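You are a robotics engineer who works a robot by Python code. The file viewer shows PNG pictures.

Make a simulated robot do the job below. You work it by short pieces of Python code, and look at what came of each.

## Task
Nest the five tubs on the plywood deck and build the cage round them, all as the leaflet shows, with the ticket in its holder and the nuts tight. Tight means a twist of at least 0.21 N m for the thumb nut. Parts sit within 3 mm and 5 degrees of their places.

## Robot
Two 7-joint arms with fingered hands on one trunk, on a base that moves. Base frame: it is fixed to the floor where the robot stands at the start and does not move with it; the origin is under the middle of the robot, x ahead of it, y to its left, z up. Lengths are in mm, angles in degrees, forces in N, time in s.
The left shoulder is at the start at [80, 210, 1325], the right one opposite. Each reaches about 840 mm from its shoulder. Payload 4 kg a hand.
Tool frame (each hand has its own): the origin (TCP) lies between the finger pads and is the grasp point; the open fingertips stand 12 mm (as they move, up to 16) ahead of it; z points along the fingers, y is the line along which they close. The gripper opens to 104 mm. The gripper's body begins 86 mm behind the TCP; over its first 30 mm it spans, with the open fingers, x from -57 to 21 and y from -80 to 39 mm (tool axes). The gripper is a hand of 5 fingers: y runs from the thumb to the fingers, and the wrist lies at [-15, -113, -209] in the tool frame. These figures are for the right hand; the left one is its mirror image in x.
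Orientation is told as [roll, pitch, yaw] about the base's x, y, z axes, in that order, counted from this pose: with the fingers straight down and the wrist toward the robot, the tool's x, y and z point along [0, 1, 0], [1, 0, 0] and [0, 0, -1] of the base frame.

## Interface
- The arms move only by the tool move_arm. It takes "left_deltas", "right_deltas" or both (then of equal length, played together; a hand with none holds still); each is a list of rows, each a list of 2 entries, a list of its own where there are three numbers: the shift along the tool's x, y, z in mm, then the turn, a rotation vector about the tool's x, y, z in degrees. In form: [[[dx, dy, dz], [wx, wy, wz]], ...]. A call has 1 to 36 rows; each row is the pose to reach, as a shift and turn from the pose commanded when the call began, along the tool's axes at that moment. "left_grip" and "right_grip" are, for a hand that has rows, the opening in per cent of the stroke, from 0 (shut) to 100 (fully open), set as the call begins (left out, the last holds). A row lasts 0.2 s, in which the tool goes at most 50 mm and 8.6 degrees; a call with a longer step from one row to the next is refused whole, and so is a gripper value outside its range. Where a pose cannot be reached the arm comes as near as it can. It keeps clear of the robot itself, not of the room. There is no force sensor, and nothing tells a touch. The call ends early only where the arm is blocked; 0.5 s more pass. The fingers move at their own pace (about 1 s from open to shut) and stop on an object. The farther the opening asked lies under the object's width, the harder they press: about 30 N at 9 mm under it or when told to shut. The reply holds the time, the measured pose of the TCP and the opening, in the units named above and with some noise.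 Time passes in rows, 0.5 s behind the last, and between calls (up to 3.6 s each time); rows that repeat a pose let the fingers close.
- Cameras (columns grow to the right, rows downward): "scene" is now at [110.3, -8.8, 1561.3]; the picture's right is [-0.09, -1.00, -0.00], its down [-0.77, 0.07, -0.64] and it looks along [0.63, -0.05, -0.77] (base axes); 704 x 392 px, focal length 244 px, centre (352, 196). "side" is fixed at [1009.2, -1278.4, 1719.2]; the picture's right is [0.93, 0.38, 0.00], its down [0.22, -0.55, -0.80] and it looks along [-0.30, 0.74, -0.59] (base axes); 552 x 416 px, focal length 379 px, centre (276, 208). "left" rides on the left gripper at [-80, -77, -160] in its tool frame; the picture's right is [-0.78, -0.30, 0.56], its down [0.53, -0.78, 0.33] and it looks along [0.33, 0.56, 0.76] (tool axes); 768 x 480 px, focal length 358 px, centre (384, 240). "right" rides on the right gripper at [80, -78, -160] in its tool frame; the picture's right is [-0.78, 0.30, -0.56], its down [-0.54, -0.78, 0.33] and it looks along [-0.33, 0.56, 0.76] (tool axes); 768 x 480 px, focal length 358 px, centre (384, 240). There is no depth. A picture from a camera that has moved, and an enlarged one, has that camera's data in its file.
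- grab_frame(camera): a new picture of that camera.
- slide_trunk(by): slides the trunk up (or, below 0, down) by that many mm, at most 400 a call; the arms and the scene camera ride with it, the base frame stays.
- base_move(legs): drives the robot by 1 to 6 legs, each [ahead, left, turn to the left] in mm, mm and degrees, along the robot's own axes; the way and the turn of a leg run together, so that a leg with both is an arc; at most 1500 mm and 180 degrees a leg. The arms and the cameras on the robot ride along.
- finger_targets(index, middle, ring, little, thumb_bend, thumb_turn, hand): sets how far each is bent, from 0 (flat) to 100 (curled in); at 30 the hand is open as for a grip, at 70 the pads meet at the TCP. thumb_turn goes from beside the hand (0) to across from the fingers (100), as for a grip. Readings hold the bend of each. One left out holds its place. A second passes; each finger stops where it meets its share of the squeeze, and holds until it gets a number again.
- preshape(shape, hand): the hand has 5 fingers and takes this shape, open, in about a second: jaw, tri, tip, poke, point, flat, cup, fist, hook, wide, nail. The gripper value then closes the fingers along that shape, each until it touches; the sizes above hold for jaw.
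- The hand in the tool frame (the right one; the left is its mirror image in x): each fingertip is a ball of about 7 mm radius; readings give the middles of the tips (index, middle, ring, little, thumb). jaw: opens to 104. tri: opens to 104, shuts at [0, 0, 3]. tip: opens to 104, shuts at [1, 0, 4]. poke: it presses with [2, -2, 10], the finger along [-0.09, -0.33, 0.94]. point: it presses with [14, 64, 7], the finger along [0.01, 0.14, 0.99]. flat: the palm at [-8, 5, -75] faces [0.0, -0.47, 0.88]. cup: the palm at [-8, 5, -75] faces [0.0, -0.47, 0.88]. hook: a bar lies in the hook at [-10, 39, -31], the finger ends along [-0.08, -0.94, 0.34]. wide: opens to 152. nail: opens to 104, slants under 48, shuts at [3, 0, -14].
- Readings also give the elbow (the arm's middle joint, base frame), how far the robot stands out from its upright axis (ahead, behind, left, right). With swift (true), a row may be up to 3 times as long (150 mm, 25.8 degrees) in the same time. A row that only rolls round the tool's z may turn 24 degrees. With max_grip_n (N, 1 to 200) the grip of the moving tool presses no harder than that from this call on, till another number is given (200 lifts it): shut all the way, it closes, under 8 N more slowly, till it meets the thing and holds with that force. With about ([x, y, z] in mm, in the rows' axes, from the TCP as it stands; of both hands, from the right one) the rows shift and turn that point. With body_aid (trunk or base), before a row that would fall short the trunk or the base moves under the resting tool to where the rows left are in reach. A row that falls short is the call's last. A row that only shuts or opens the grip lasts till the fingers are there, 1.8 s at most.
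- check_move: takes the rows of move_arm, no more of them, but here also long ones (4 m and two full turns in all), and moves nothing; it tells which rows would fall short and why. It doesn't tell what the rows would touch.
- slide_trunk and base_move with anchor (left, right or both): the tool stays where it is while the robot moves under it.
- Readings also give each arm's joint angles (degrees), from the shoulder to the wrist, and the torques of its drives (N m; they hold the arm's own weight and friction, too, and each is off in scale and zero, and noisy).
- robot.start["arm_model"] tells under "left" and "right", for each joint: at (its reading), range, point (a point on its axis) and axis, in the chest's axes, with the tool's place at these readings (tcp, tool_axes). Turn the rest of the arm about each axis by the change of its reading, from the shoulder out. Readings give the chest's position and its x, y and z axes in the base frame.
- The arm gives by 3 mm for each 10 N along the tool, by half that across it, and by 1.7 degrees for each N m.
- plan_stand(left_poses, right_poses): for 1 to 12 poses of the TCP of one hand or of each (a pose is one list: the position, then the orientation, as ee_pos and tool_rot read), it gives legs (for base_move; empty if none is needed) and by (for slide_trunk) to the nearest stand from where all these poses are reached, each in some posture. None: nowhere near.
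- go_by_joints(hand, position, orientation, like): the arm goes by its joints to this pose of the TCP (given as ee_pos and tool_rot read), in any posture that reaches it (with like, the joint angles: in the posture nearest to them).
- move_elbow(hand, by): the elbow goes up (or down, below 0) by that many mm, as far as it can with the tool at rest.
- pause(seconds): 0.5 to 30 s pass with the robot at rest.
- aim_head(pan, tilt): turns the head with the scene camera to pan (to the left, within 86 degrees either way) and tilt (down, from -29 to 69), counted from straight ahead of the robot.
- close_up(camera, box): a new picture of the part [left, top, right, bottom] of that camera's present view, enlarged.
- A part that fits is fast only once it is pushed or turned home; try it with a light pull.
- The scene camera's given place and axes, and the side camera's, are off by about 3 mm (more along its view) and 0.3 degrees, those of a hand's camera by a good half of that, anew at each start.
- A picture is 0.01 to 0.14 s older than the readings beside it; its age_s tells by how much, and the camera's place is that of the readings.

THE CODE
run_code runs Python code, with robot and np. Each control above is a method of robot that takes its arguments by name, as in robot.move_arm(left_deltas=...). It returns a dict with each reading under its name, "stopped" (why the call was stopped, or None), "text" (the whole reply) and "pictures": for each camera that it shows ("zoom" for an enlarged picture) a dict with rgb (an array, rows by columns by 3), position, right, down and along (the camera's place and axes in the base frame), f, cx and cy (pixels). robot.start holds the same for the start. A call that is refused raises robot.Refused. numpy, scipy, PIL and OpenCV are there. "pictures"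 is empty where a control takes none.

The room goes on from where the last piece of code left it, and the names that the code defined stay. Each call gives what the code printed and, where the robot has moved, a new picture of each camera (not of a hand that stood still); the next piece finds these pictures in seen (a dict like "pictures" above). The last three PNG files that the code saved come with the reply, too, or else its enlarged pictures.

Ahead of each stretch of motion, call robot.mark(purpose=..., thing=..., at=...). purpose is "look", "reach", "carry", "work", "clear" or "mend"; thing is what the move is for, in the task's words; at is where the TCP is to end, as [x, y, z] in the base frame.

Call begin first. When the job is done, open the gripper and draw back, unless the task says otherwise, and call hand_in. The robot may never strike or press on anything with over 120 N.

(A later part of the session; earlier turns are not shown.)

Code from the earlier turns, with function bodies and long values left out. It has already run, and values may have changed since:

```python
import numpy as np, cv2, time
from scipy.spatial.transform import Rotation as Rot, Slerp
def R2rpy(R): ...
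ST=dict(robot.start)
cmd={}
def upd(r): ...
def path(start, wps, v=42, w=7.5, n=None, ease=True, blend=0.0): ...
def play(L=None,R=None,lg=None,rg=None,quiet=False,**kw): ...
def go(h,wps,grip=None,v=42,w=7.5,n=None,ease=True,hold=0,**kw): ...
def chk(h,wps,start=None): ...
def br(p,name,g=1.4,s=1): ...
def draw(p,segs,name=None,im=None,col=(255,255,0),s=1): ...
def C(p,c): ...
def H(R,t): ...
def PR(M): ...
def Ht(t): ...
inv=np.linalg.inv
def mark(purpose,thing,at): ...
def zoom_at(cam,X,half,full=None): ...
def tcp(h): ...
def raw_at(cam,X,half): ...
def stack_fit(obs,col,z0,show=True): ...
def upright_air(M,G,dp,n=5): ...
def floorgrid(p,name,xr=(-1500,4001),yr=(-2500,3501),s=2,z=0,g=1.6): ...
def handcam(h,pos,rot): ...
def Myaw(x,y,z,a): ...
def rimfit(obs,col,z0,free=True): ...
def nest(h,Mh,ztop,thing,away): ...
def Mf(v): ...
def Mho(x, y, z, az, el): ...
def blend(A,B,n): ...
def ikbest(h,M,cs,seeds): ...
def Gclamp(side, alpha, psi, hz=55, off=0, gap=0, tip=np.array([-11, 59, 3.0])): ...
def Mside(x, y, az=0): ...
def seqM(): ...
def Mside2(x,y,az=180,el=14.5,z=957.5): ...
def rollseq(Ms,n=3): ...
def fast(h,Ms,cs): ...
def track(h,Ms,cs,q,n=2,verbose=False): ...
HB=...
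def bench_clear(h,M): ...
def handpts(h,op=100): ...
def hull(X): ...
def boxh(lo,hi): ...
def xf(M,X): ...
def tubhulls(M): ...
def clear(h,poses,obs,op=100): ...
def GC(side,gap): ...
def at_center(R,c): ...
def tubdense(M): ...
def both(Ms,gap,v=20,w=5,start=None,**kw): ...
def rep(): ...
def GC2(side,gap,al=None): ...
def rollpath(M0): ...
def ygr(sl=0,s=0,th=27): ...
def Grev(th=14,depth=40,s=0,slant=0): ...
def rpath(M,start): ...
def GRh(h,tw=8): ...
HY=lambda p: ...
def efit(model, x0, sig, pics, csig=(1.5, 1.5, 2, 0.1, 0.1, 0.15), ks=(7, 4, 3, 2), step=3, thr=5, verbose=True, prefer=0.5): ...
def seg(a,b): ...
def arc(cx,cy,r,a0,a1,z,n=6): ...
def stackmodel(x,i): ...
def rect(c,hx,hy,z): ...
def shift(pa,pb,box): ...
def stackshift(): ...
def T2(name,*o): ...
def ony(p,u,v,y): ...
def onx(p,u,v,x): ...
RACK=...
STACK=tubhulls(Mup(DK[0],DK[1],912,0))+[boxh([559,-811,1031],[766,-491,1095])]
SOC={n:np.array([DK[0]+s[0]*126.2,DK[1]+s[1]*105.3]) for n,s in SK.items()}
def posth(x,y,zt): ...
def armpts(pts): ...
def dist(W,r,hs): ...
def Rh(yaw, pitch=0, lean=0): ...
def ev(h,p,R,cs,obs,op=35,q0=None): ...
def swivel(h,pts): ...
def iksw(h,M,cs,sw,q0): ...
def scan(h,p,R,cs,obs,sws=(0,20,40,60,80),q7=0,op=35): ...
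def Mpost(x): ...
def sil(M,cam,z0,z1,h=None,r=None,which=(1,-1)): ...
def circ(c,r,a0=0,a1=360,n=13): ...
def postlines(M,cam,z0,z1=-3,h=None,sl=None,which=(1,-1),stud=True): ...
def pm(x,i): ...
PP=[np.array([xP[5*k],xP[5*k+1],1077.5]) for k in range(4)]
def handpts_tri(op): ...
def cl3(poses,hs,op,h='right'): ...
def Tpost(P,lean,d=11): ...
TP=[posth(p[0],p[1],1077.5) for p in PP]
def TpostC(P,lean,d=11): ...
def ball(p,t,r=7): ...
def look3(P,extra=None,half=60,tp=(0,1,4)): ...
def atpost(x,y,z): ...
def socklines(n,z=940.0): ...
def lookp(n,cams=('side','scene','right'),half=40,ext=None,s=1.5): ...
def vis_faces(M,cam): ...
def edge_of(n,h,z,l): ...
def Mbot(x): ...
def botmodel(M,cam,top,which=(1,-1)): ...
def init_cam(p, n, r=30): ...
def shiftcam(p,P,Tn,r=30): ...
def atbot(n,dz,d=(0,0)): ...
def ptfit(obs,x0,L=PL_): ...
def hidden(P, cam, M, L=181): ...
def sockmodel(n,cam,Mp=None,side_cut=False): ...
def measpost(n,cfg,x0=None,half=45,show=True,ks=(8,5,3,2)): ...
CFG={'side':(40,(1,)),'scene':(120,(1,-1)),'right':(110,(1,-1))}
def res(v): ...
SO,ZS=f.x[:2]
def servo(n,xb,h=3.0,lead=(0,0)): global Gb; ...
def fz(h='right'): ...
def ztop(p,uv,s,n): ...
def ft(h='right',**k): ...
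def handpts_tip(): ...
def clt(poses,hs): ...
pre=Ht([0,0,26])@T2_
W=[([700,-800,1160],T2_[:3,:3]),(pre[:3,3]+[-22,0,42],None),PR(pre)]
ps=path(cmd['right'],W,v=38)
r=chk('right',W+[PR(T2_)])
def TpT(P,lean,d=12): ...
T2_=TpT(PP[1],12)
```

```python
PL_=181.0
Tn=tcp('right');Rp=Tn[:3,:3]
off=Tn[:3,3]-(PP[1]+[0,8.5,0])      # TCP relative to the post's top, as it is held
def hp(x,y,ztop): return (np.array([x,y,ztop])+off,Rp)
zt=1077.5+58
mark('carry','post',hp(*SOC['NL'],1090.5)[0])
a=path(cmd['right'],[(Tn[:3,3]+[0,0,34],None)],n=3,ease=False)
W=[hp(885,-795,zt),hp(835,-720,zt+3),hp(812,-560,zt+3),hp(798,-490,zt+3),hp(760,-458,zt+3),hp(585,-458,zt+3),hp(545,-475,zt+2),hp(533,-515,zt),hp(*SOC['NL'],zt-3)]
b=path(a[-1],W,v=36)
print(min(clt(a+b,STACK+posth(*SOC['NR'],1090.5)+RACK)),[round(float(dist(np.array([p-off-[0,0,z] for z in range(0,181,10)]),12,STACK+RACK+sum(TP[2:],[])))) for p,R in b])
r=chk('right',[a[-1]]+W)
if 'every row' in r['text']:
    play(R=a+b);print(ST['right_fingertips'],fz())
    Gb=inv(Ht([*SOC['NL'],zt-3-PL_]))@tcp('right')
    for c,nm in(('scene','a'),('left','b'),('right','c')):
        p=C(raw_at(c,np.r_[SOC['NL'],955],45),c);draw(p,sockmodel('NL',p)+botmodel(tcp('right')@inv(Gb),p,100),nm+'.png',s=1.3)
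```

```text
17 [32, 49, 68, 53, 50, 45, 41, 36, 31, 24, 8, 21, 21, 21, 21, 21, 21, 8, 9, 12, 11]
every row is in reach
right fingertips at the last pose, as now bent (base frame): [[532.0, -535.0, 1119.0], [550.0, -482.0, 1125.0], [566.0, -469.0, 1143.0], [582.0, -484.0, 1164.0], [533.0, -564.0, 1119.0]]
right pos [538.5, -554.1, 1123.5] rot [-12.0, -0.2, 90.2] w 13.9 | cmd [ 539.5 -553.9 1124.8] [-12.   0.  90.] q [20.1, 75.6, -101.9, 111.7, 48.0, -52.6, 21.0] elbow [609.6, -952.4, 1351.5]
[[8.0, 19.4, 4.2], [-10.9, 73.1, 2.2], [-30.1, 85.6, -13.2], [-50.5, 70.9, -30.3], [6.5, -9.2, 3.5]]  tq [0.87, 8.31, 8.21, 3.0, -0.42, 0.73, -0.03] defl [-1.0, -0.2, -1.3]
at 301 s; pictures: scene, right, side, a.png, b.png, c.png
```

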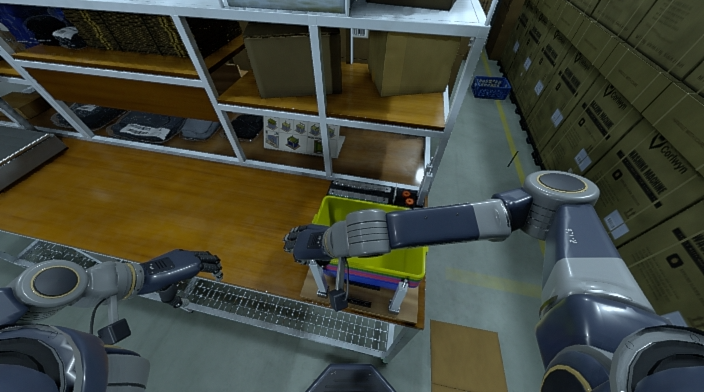

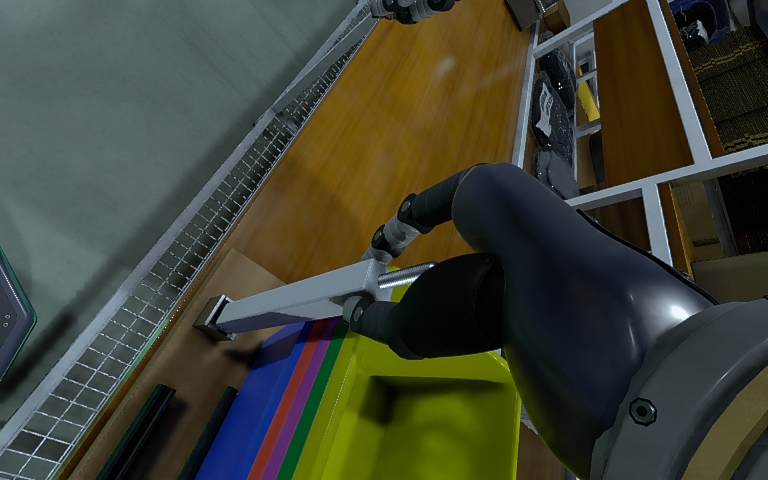

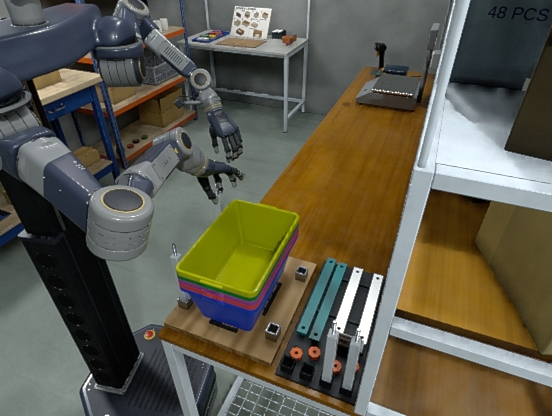

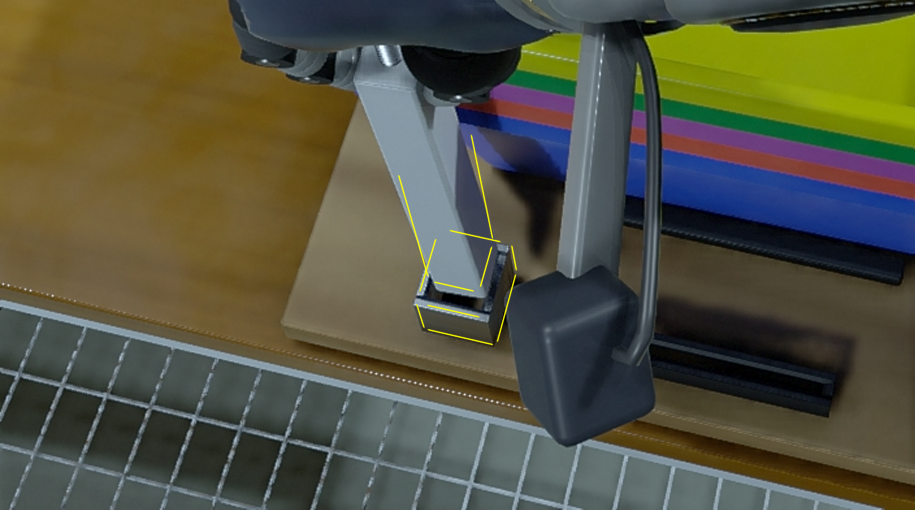

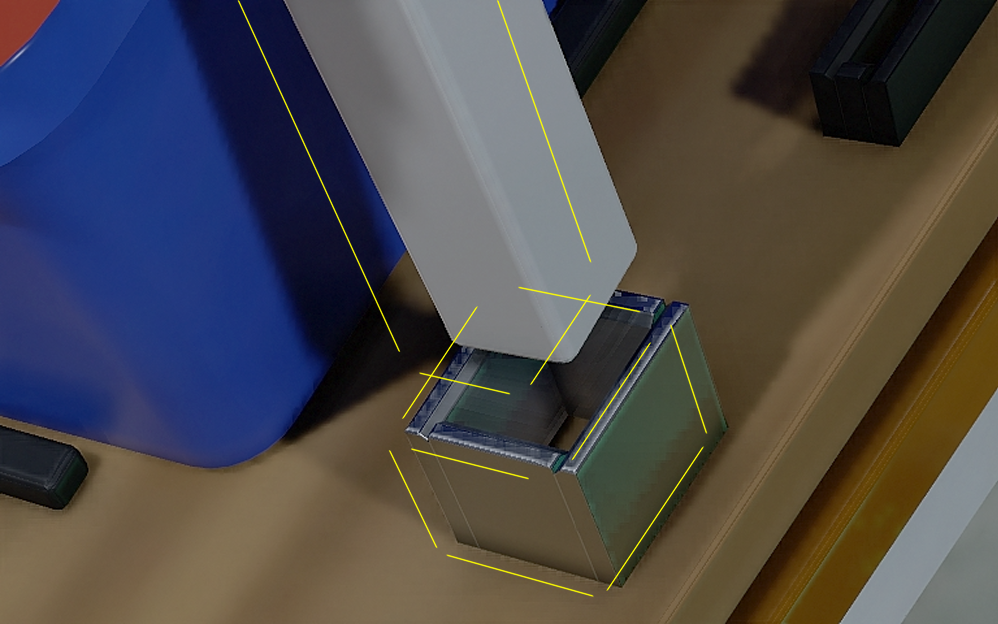

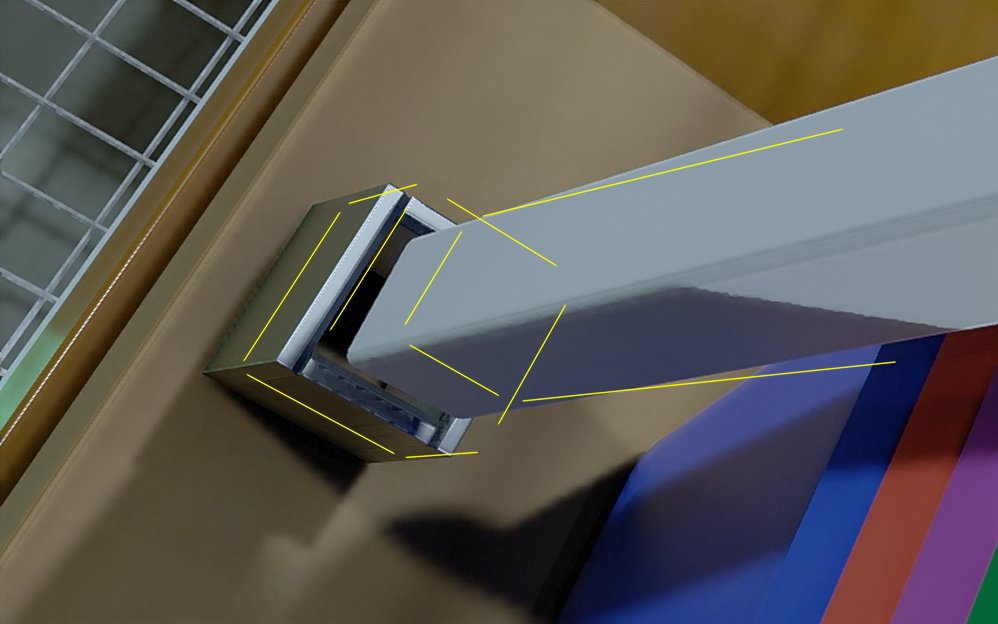

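```python
import inspect
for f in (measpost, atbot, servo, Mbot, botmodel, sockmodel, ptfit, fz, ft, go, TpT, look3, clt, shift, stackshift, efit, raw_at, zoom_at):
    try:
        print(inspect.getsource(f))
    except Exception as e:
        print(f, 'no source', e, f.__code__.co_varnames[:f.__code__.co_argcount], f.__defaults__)
print(CFG)
print(Gb)
rep()
```

```text
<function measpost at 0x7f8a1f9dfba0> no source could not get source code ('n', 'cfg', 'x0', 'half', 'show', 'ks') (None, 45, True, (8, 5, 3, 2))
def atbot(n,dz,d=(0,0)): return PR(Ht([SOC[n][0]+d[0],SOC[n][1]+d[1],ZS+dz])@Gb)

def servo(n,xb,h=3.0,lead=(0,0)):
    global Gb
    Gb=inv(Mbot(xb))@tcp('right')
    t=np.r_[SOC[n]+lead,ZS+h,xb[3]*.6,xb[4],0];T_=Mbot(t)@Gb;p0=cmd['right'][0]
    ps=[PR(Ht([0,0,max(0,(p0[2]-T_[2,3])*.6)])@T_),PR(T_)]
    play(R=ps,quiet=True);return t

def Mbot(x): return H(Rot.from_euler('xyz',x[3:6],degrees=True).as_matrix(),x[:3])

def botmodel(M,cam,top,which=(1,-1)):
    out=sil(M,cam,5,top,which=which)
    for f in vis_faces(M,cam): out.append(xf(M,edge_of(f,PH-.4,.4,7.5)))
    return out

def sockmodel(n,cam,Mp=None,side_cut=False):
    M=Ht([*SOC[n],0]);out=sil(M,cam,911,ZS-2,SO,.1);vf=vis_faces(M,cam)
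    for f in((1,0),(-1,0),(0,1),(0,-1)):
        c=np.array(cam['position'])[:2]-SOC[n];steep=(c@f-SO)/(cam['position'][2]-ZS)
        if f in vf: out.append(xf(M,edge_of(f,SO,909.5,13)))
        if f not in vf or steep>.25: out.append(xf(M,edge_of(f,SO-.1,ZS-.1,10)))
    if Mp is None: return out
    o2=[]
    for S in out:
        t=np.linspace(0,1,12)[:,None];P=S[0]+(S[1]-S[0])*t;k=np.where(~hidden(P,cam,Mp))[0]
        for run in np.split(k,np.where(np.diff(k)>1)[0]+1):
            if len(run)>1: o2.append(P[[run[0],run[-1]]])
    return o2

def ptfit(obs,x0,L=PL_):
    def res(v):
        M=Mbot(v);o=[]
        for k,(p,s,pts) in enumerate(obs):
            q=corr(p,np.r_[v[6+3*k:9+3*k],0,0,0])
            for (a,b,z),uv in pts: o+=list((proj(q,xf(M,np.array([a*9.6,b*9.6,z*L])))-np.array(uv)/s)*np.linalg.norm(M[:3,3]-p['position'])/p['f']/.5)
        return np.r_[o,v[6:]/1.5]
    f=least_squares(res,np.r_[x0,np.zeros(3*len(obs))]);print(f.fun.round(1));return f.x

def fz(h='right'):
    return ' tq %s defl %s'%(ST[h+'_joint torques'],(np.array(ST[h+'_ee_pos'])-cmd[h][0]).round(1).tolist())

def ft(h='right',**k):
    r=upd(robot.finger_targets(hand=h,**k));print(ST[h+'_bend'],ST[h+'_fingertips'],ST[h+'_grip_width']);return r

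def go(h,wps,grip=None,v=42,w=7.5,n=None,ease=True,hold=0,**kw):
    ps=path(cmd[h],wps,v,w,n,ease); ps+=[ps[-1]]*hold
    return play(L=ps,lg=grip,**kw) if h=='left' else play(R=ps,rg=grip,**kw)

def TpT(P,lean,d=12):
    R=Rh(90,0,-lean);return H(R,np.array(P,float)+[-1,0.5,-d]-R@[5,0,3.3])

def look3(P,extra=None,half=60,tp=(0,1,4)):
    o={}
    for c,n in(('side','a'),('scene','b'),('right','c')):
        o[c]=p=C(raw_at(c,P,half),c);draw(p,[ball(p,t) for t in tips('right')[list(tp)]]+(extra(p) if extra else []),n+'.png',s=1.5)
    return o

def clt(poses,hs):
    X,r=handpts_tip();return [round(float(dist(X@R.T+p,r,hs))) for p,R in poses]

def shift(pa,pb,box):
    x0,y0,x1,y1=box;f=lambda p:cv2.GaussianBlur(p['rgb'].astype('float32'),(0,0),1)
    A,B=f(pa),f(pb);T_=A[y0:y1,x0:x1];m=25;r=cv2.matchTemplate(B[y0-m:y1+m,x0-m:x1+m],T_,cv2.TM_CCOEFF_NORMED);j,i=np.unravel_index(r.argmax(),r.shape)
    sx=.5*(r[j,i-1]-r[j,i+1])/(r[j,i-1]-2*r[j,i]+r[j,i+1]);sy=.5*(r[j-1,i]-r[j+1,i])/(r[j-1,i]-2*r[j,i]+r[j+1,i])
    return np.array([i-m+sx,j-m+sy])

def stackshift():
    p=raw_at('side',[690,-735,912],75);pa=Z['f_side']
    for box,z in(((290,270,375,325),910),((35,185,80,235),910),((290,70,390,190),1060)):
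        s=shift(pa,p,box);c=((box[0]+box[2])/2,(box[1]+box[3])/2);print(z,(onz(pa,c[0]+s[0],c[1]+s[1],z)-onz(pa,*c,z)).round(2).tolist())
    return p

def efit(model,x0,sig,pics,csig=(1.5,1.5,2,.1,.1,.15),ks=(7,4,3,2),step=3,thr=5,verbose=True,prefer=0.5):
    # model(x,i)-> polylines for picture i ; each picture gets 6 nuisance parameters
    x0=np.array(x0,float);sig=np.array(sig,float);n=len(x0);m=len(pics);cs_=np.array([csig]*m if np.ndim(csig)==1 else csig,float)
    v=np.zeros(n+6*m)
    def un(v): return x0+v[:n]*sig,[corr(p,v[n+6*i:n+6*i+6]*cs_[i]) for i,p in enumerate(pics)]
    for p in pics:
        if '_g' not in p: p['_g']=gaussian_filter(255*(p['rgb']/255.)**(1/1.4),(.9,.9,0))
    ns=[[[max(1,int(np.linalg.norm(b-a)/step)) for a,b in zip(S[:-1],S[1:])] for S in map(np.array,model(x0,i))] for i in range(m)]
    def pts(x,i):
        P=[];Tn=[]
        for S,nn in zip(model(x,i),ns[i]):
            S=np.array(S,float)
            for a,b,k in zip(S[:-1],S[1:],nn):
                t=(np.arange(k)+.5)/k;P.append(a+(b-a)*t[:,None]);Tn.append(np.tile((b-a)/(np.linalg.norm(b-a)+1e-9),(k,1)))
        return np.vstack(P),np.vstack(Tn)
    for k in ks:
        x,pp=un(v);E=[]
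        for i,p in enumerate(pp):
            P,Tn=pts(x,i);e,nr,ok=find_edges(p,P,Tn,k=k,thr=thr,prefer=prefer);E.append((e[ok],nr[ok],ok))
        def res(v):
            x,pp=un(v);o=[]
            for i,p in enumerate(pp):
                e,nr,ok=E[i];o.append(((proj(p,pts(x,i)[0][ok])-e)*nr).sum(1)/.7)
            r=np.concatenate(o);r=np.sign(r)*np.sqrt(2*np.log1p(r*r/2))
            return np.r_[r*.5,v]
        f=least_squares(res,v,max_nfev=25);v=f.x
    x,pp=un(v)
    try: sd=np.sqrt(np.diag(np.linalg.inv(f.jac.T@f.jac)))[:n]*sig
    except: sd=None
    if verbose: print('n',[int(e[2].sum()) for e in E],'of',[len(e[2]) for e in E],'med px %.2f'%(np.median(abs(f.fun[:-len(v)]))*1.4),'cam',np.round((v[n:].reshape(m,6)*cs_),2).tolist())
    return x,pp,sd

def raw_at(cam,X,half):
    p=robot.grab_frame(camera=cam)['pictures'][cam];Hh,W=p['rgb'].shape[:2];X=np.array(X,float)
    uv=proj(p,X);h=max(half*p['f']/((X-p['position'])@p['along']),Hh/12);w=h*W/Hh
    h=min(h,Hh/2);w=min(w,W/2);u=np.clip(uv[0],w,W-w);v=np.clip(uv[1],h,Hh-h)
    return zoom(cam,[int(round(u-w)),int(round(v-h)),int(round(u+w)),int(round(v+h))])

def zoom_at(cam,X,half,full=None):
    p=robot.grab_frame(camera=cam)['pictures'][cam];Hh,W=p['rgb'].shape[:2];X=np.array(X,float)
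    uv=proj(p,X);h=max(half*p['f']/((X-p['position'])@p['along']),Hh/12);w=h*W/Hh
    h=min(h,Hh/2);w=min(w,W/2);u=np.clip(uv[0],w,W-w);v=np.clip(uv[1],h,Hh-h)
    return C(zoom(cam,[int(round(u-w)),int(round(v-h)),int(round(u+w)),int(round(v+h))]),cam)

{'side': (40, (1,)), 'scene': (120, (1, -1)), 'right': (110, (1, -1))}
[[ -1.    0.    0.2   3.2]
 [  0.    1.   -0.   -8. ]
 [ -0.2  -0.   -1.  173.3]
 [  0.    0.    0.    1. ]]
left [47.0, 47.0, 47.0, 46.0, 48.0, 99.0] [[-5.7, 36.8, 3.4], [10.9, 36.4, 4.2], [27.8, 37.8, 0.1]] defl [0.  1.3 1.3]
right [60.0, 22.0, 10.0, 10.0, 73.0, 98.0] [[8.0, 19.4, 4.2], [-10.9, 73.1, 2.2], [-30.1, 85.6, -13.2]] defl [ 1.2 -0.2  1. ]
at 301 s; pictures: none, as the robot has not moved
```

```python
M=tcp('right')@inv(Gb)
x0=np.r_[M[:3,3],Rot.from_matrix(M[:3,:3]).as_euler('xyz',degrees=True)]
print(x0.round(1),SOC['NL'],ZS)
cfgNL={'scene':(100,(1,-1)),'left':(60,(1,-1)),'right':(110,(1,-1))}
xb=measpost('NL',cfgNL,x0=x0)
print(np.round(xb,2))
```

```text
[ 536.3 -545.9  951.5    0.     0.    -0. ] [ 536.3 -545.9] 939.1815467591036
scene [-0.5  0.5] left [ 3.2 -1.6] right [-4.6  0.4] coarse [-1.5 -2.5  1. ]
n [236, 152, 236] of [285, 238, 300] med px 0.18 cam [[0.27, -0.25, 2.0, -0.04, -0.01, -0.02], [-0.02, 1.97, -1.31, 0.09, 0.01, -0.22], [-0.61, 0.43, 0.17, 0.06, 0.19, -0.01]]
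bottom rel [-1.19, -3.47, 12.1] rot [-2.19, -0.05, 8.01] sd [0.09, 0.08, 0.23, 0.11, 0.16, 0.67]
[ 535.1 -549.4  951.3   -2.2   -0.1    8. ]
at 301 s; pictures: a.png, b.png, c.png
```

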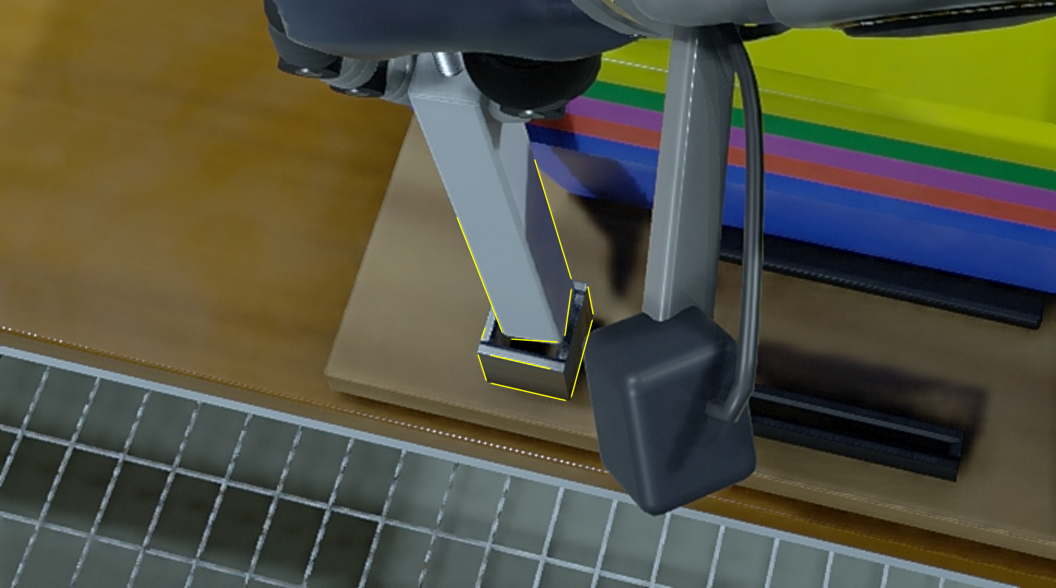

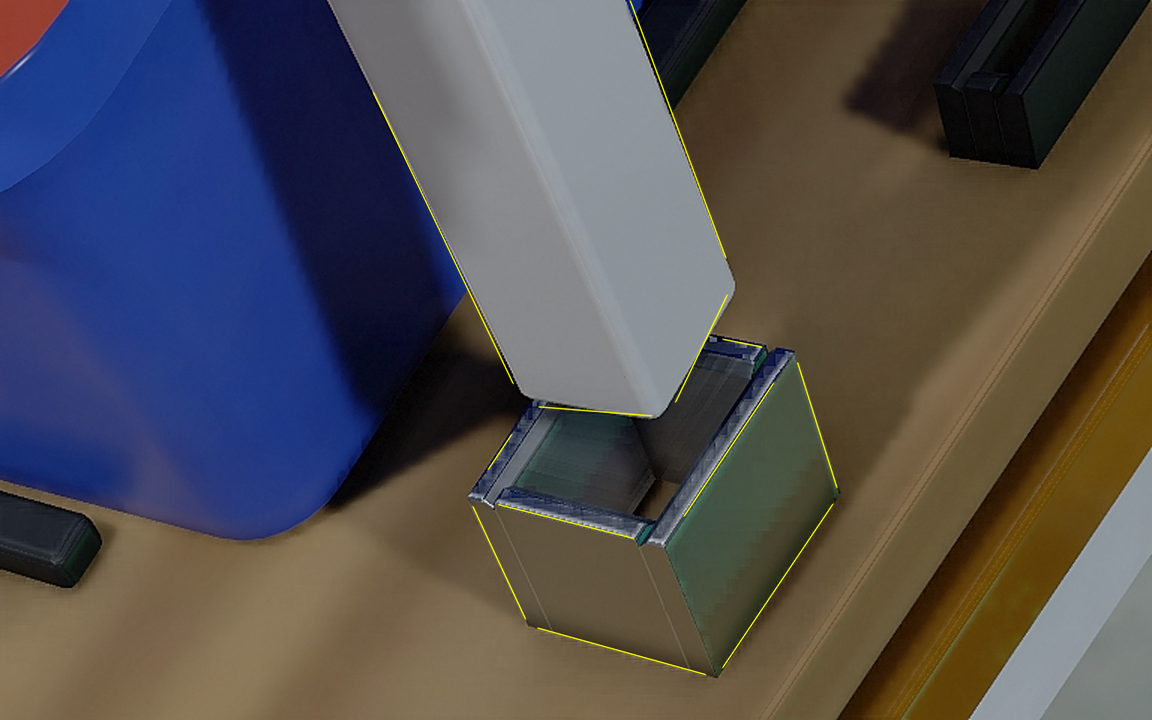

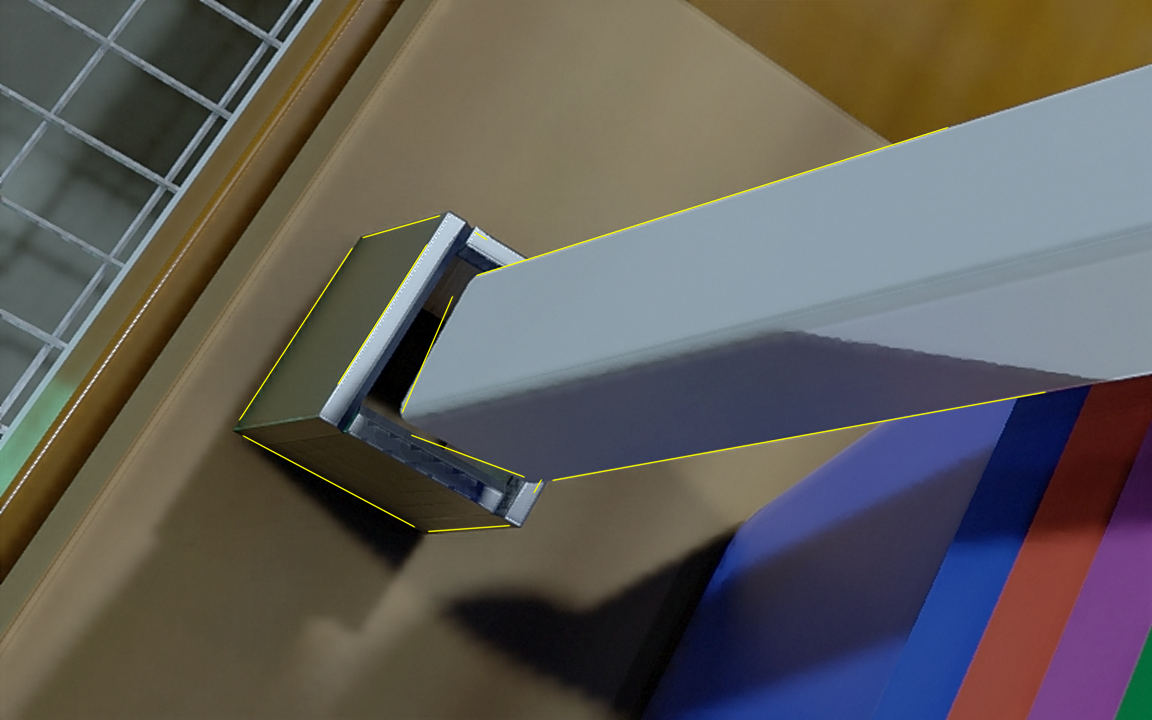

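```python
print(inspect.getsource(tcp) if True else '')
Gb=inv(Mbot(xb))@tcp('right')
t=np.r_[SOC['NL']+[0.2,0.3],ZS+3.5,-0.5,0,0];T_=Mbot(t)@Gb;p0=cmd['right'][0]
print(PR(T_)[0],R2rpy(PR(T_)[1]))
ps=path(cmd['right'],[PR(T_)],20,5,n=3)
print(len(ps))
play(R=ps,quiet=True)
print(fz())
xb=measpost('NL',cfgNL,x0=t)
```

```text
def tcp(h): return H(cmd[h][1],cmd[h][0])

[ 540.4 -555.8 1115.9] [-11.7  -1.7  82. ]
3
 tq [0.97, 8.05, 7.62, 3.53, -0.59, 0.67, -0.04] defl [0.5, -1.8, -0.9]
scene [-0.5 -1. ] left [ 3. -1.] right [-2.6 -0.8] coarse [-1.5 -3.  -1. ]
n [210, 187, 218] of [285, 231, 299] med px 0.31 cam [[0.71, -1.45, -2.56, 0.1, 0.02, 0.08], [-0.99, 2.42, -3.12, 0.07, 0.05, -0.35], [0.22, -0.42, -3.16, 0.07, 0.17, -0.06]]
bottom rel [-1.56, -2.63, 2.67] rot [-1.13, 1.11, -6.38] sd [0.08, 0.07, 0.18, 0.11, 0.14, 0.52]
at 302 s; pictures: scene, right, side, a.png, b.png, c.png
```

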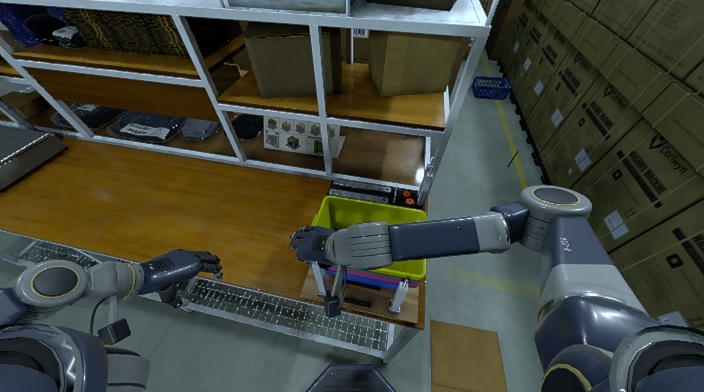

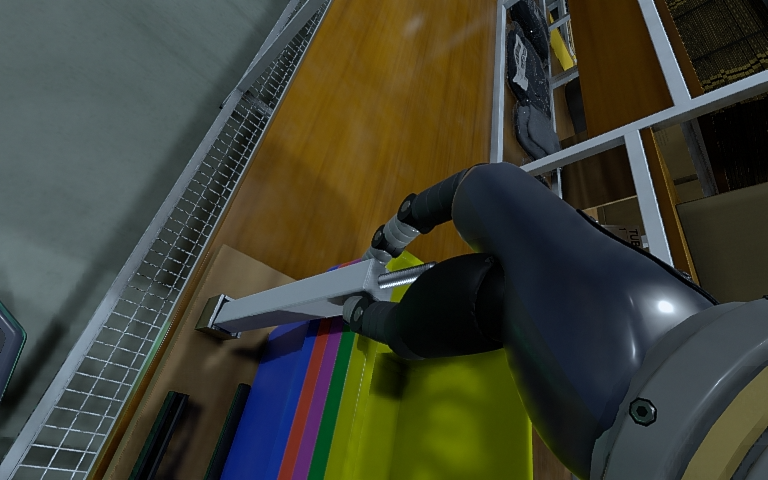

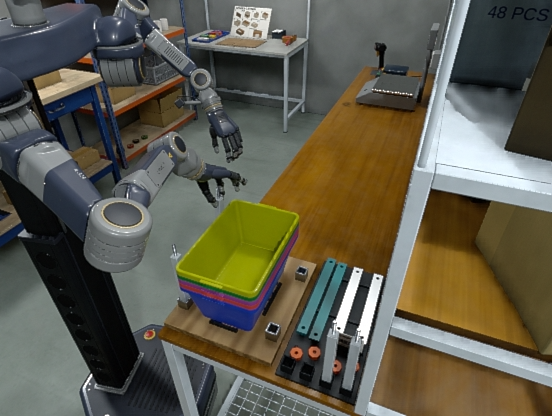

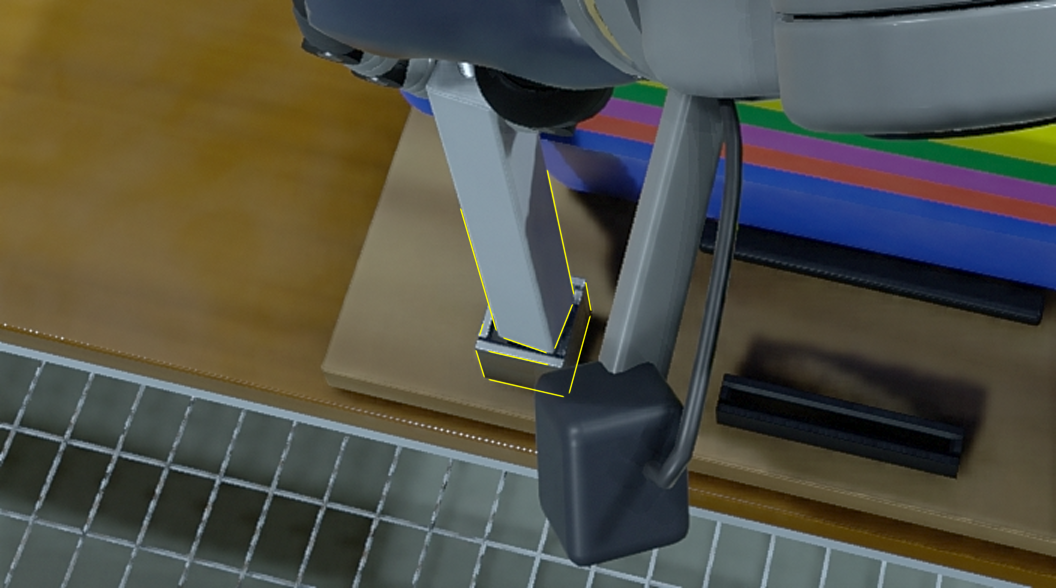

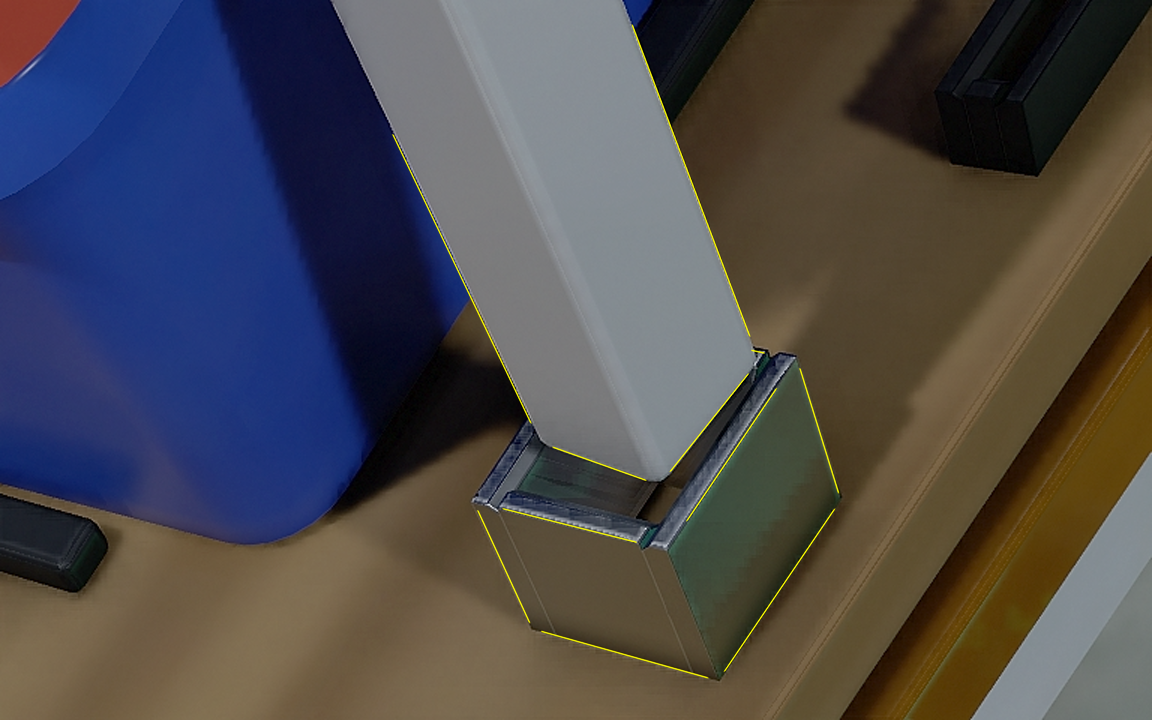

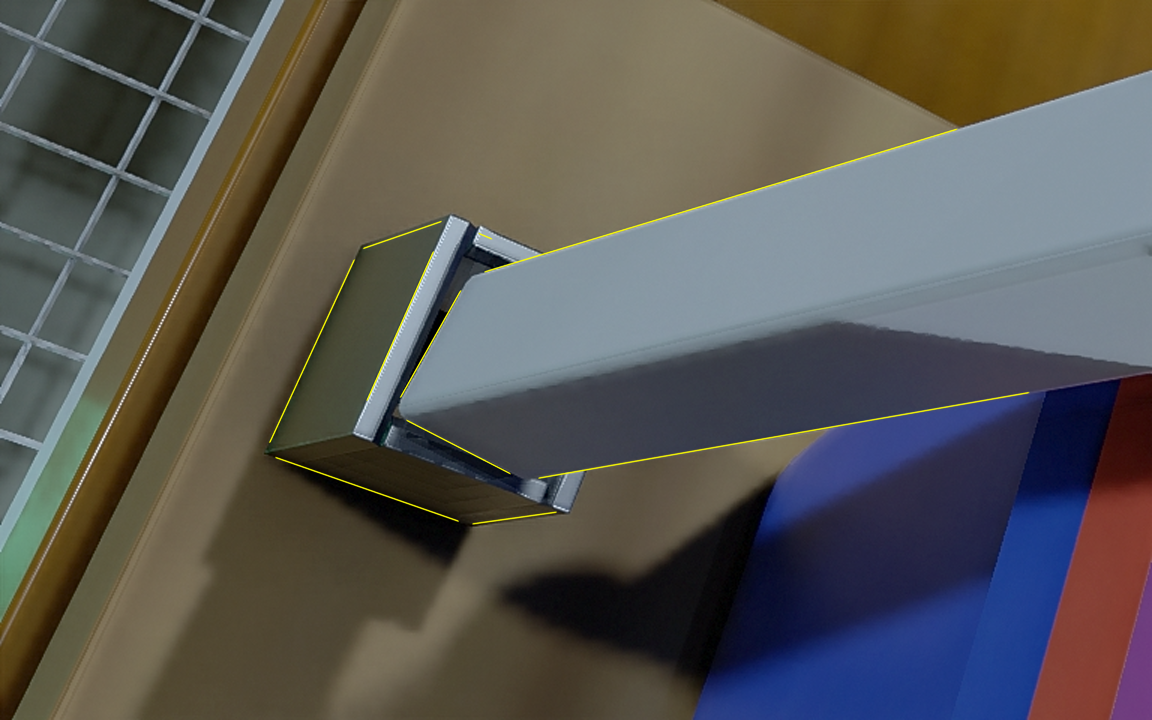

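```python
res=[]
for yw in(-9,-6,-3):
    x_=xb.copy();x_[5]=yw
    res.append(measpost('NL',cfgNL,x0=x_,show=False))
print(np.round(res,2))
print([ (np.array(robot.grab_frame(camera='right')['right_ee_pos'])-cmd['right'][0]).round(1) for i in range(4)])
```

```text
scene [-0.5 -1. ] left [ 3. -1.] right [-2.4 -0.8] coarse [-0.5  0.   0. ]
n [218, 185, 236] of [286, 234, 301] med px 0.33 cam [[1.08, -1.52, -2.65, 0.09, 0.01, 0.12], [-0.89, 2.32, -3.13, 0.06, 0.04, -0.36], [-0.18, -0.08, -2.73, 0.09, 0.22, -0.07]]
bottom rel [-1.53, -2.73, 2.55] rot [-1.15, 1.15, -6.36] sd [0.08, 0.07, 0.19, 0.12, 0.14, 0.53]
scene [-0.5 -1. ] left [ 3. -1.] right [-2.4 -0.8] coarse [ 0.  0. -1.]
n [216, 185, 219] of [286, 234, 301] med px 0.34 cam [[0.89, -1.48, -2.77, 0.1, 0.02, 0.11], [-0.79, 2.3, -3.07, 0.06, 0.03, -0.34], [0.32, -0.46, -3.32, 0.07, 0.19, -0.06]]
bottom rel [-1.56, -2.66, 2.64] rot [-1.13, 1.09, -6.67] sd [0.08, 0.07, 0.19, 0.12, 0.14, 0.56]
scene [-0.5 -1. ] left [ 3. -1.] right [-2.4 -0.8] coarse [0. 0. 0.]
n [207, 180, 207] of [286, 234, 301] med px 0.28 cam [[0.88, -1.41, -2.42, 0.1, 0.02, 0.1], [-0.84, 1.99, -2.86, 0.06, 0.02, -0.27], [0.36, -0.52, -3.19, 0.06, 0.18, -0.07]]
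bottom rel [-1.56, -2.66, 2.67] rot [-1.12, 1.07, -6.24] sd [0.09, 0.07, 0.19, 0.12, 0.14, 0.54]
[[ 534.8 -548.6  941.7   -1.1    1.1   -6.4]
 [ 534.7 -548.6  941.8   -1.1    1.1   -6.7]
 [ 534.7 -548.6  941.9   -1.1    1.1   -6.2]]
Traceback (most recent call last):
  File "code158", line 6, in <module>
    print([ (np.array(robot.grab_frame(camera='right')['right_ee_pos'])-cmd['right'][0]).round(1) for i in range(4)])
                      ~~~~~~~~~~~~~~~~~~~~~~~~~~~~~~~~^^^^^^^^^^^^^^^^
KeyError: 'right_ee_pos'
at 302 s; pictures: 733_zoom.png, 735_zoom.png, 737_zoom.png
```

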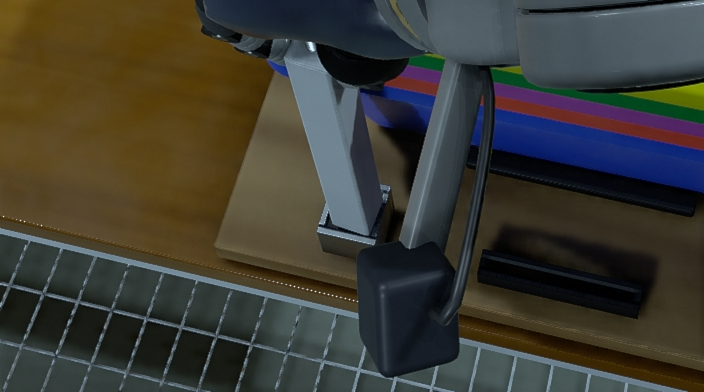

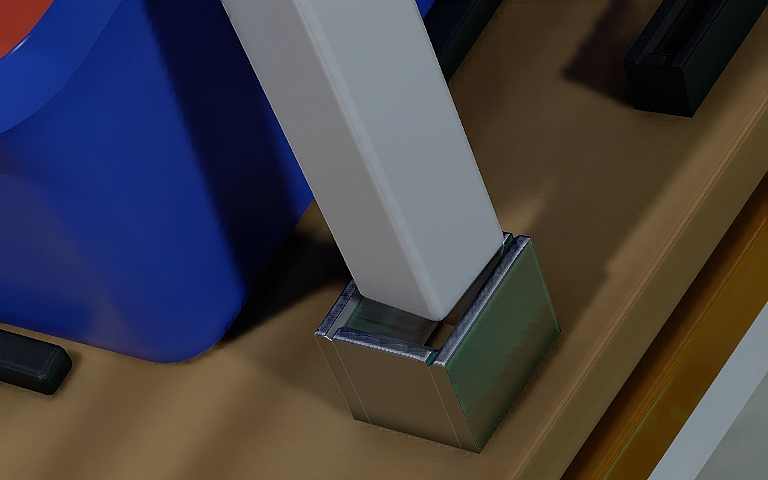

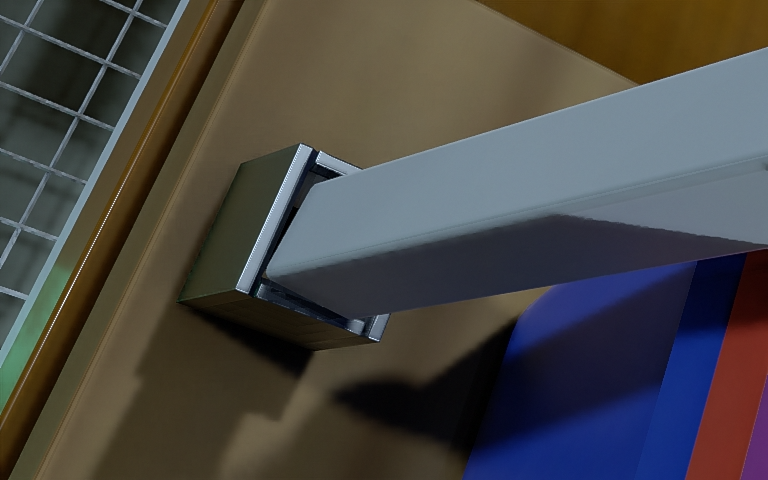

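```python
xb=np.mean(res,0)
Gb=inv(Mbot(xb))@tcp('right')
t=np.r_[SOC['NL']+[-0.5,-1.0],ZS+2.5,-0.8,0.6,0];T_=Mbot(t)@Gb
print(PR(T_)[0],R2rpy(PR(T_)[1]))
play(R=path(cmd['right'],[PR(T_)],20,5,n=2),quiet=True)
print(fz())
xb=measpost('NL',cfgNL,x0=np.r_[SOC['NL'],t[2:]])
```

```text
[ 540.7 -554.5 1115.8] [-12.2  -2.   88.4]
 tq [0.95, 7.39, 7.83, 2.96, -0.44, 0.73, -0.02] defl [0.8, -0.7, -0.0]
scene [-1.  1.] left [ 3. -1.] right [-1.6 -1.8] coarse [ 2. -2. -1.]
n [225, 170, 227] of [285, 232, 299] med px 0.20 cam [[0.72, -0.75, -2.01, -0.01, 0.0, 0.12], [-1.22, 1.93, -3.68, 0.04, 0.02, -0.22], [0.31, -0.68, -2.01, -0.03, 0.12, 0.01]]
bottom rel [2.18, -2.02, 2.24] rot [-0.69, -0.18, 0.51] sd [0.08, 0.07, 0.19, 0.12, 0.15, 0.5]
at 303 s; pictures: scene, right, side, a.png, b.png, c.png
```

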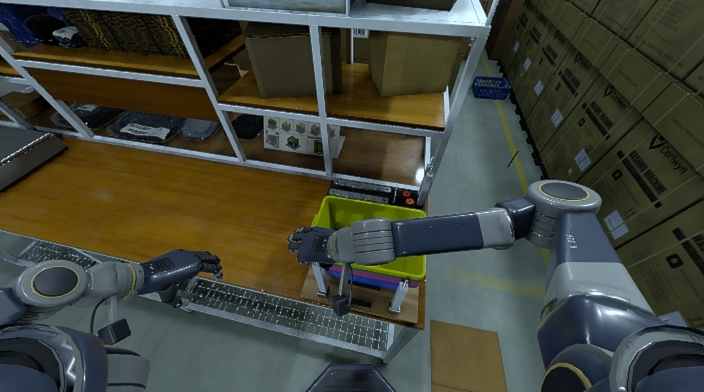

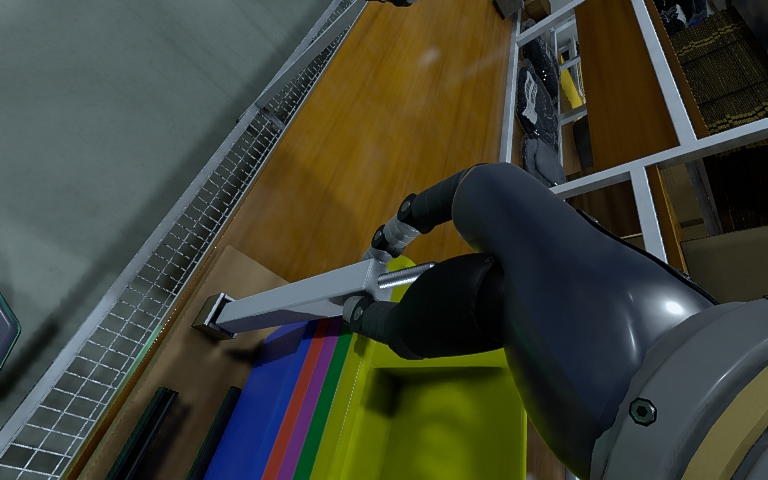

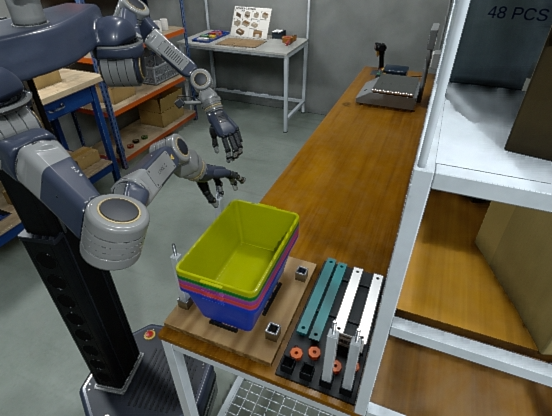

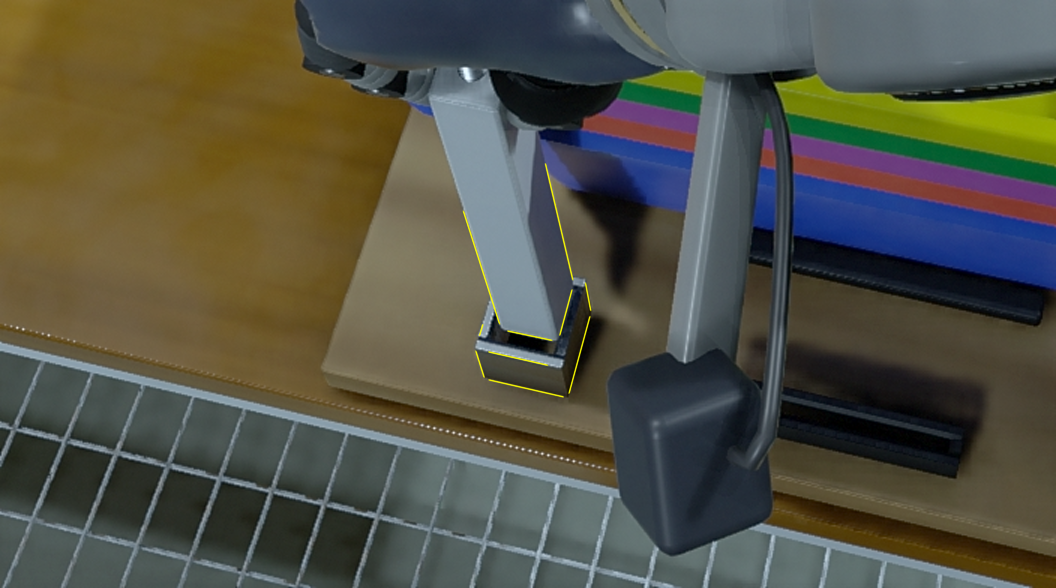

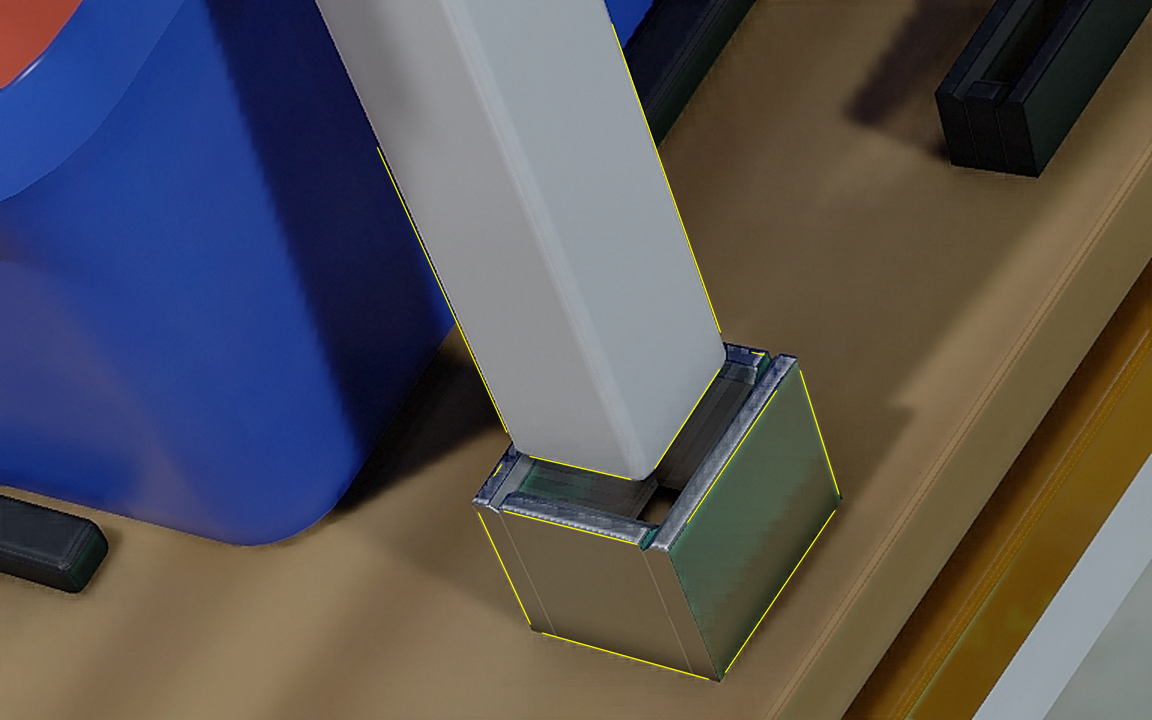

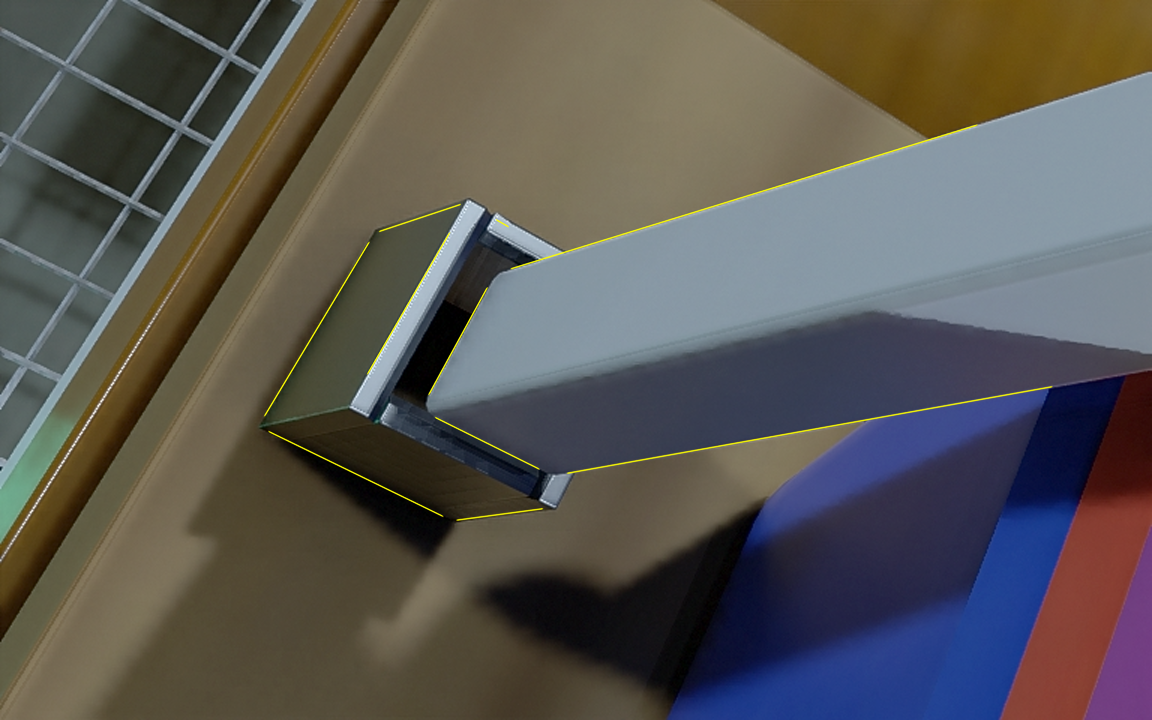

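```python
p,R=cmd['right']
play(R=[(p+[-2.2,2.0,-0.5],R)],quiet=True)
print(fz())
xb=measpost('NL',cfgNL,x0=np.r_[SOC['NL'],xb[2:]])
```

```text
tq [0.62, 7.68, 7.87, 3.03, -0.62, 0.57, 0.03] defl [-1.7, 0.5, -1.1]
scene [-1. -1.] left [ 3.  -0.8] right [-3.  -3.6] coarse [ 0.  1. -1.]
n [229, 171, 225] of [285, 232, 299] med px 0.22 cam [[0.33, -1.13, -1.2, 0.08, 0.01, 0.08], [-1.07, 2.21, -2.88, 0.07, 0.06, -0.28], [-0.0, -0.23, -2.09, 0.08, 0.14, -0.07]]
bottom rel [-0.14, 1.24, 2.19] rot [-0.57, 0.12, 1.13] sd [0.08, 0.07, 0.19, 0.12, 0.15, 0.57]
at 304 s; pictures: scene, right, side, a.png, b.png, c.png
```

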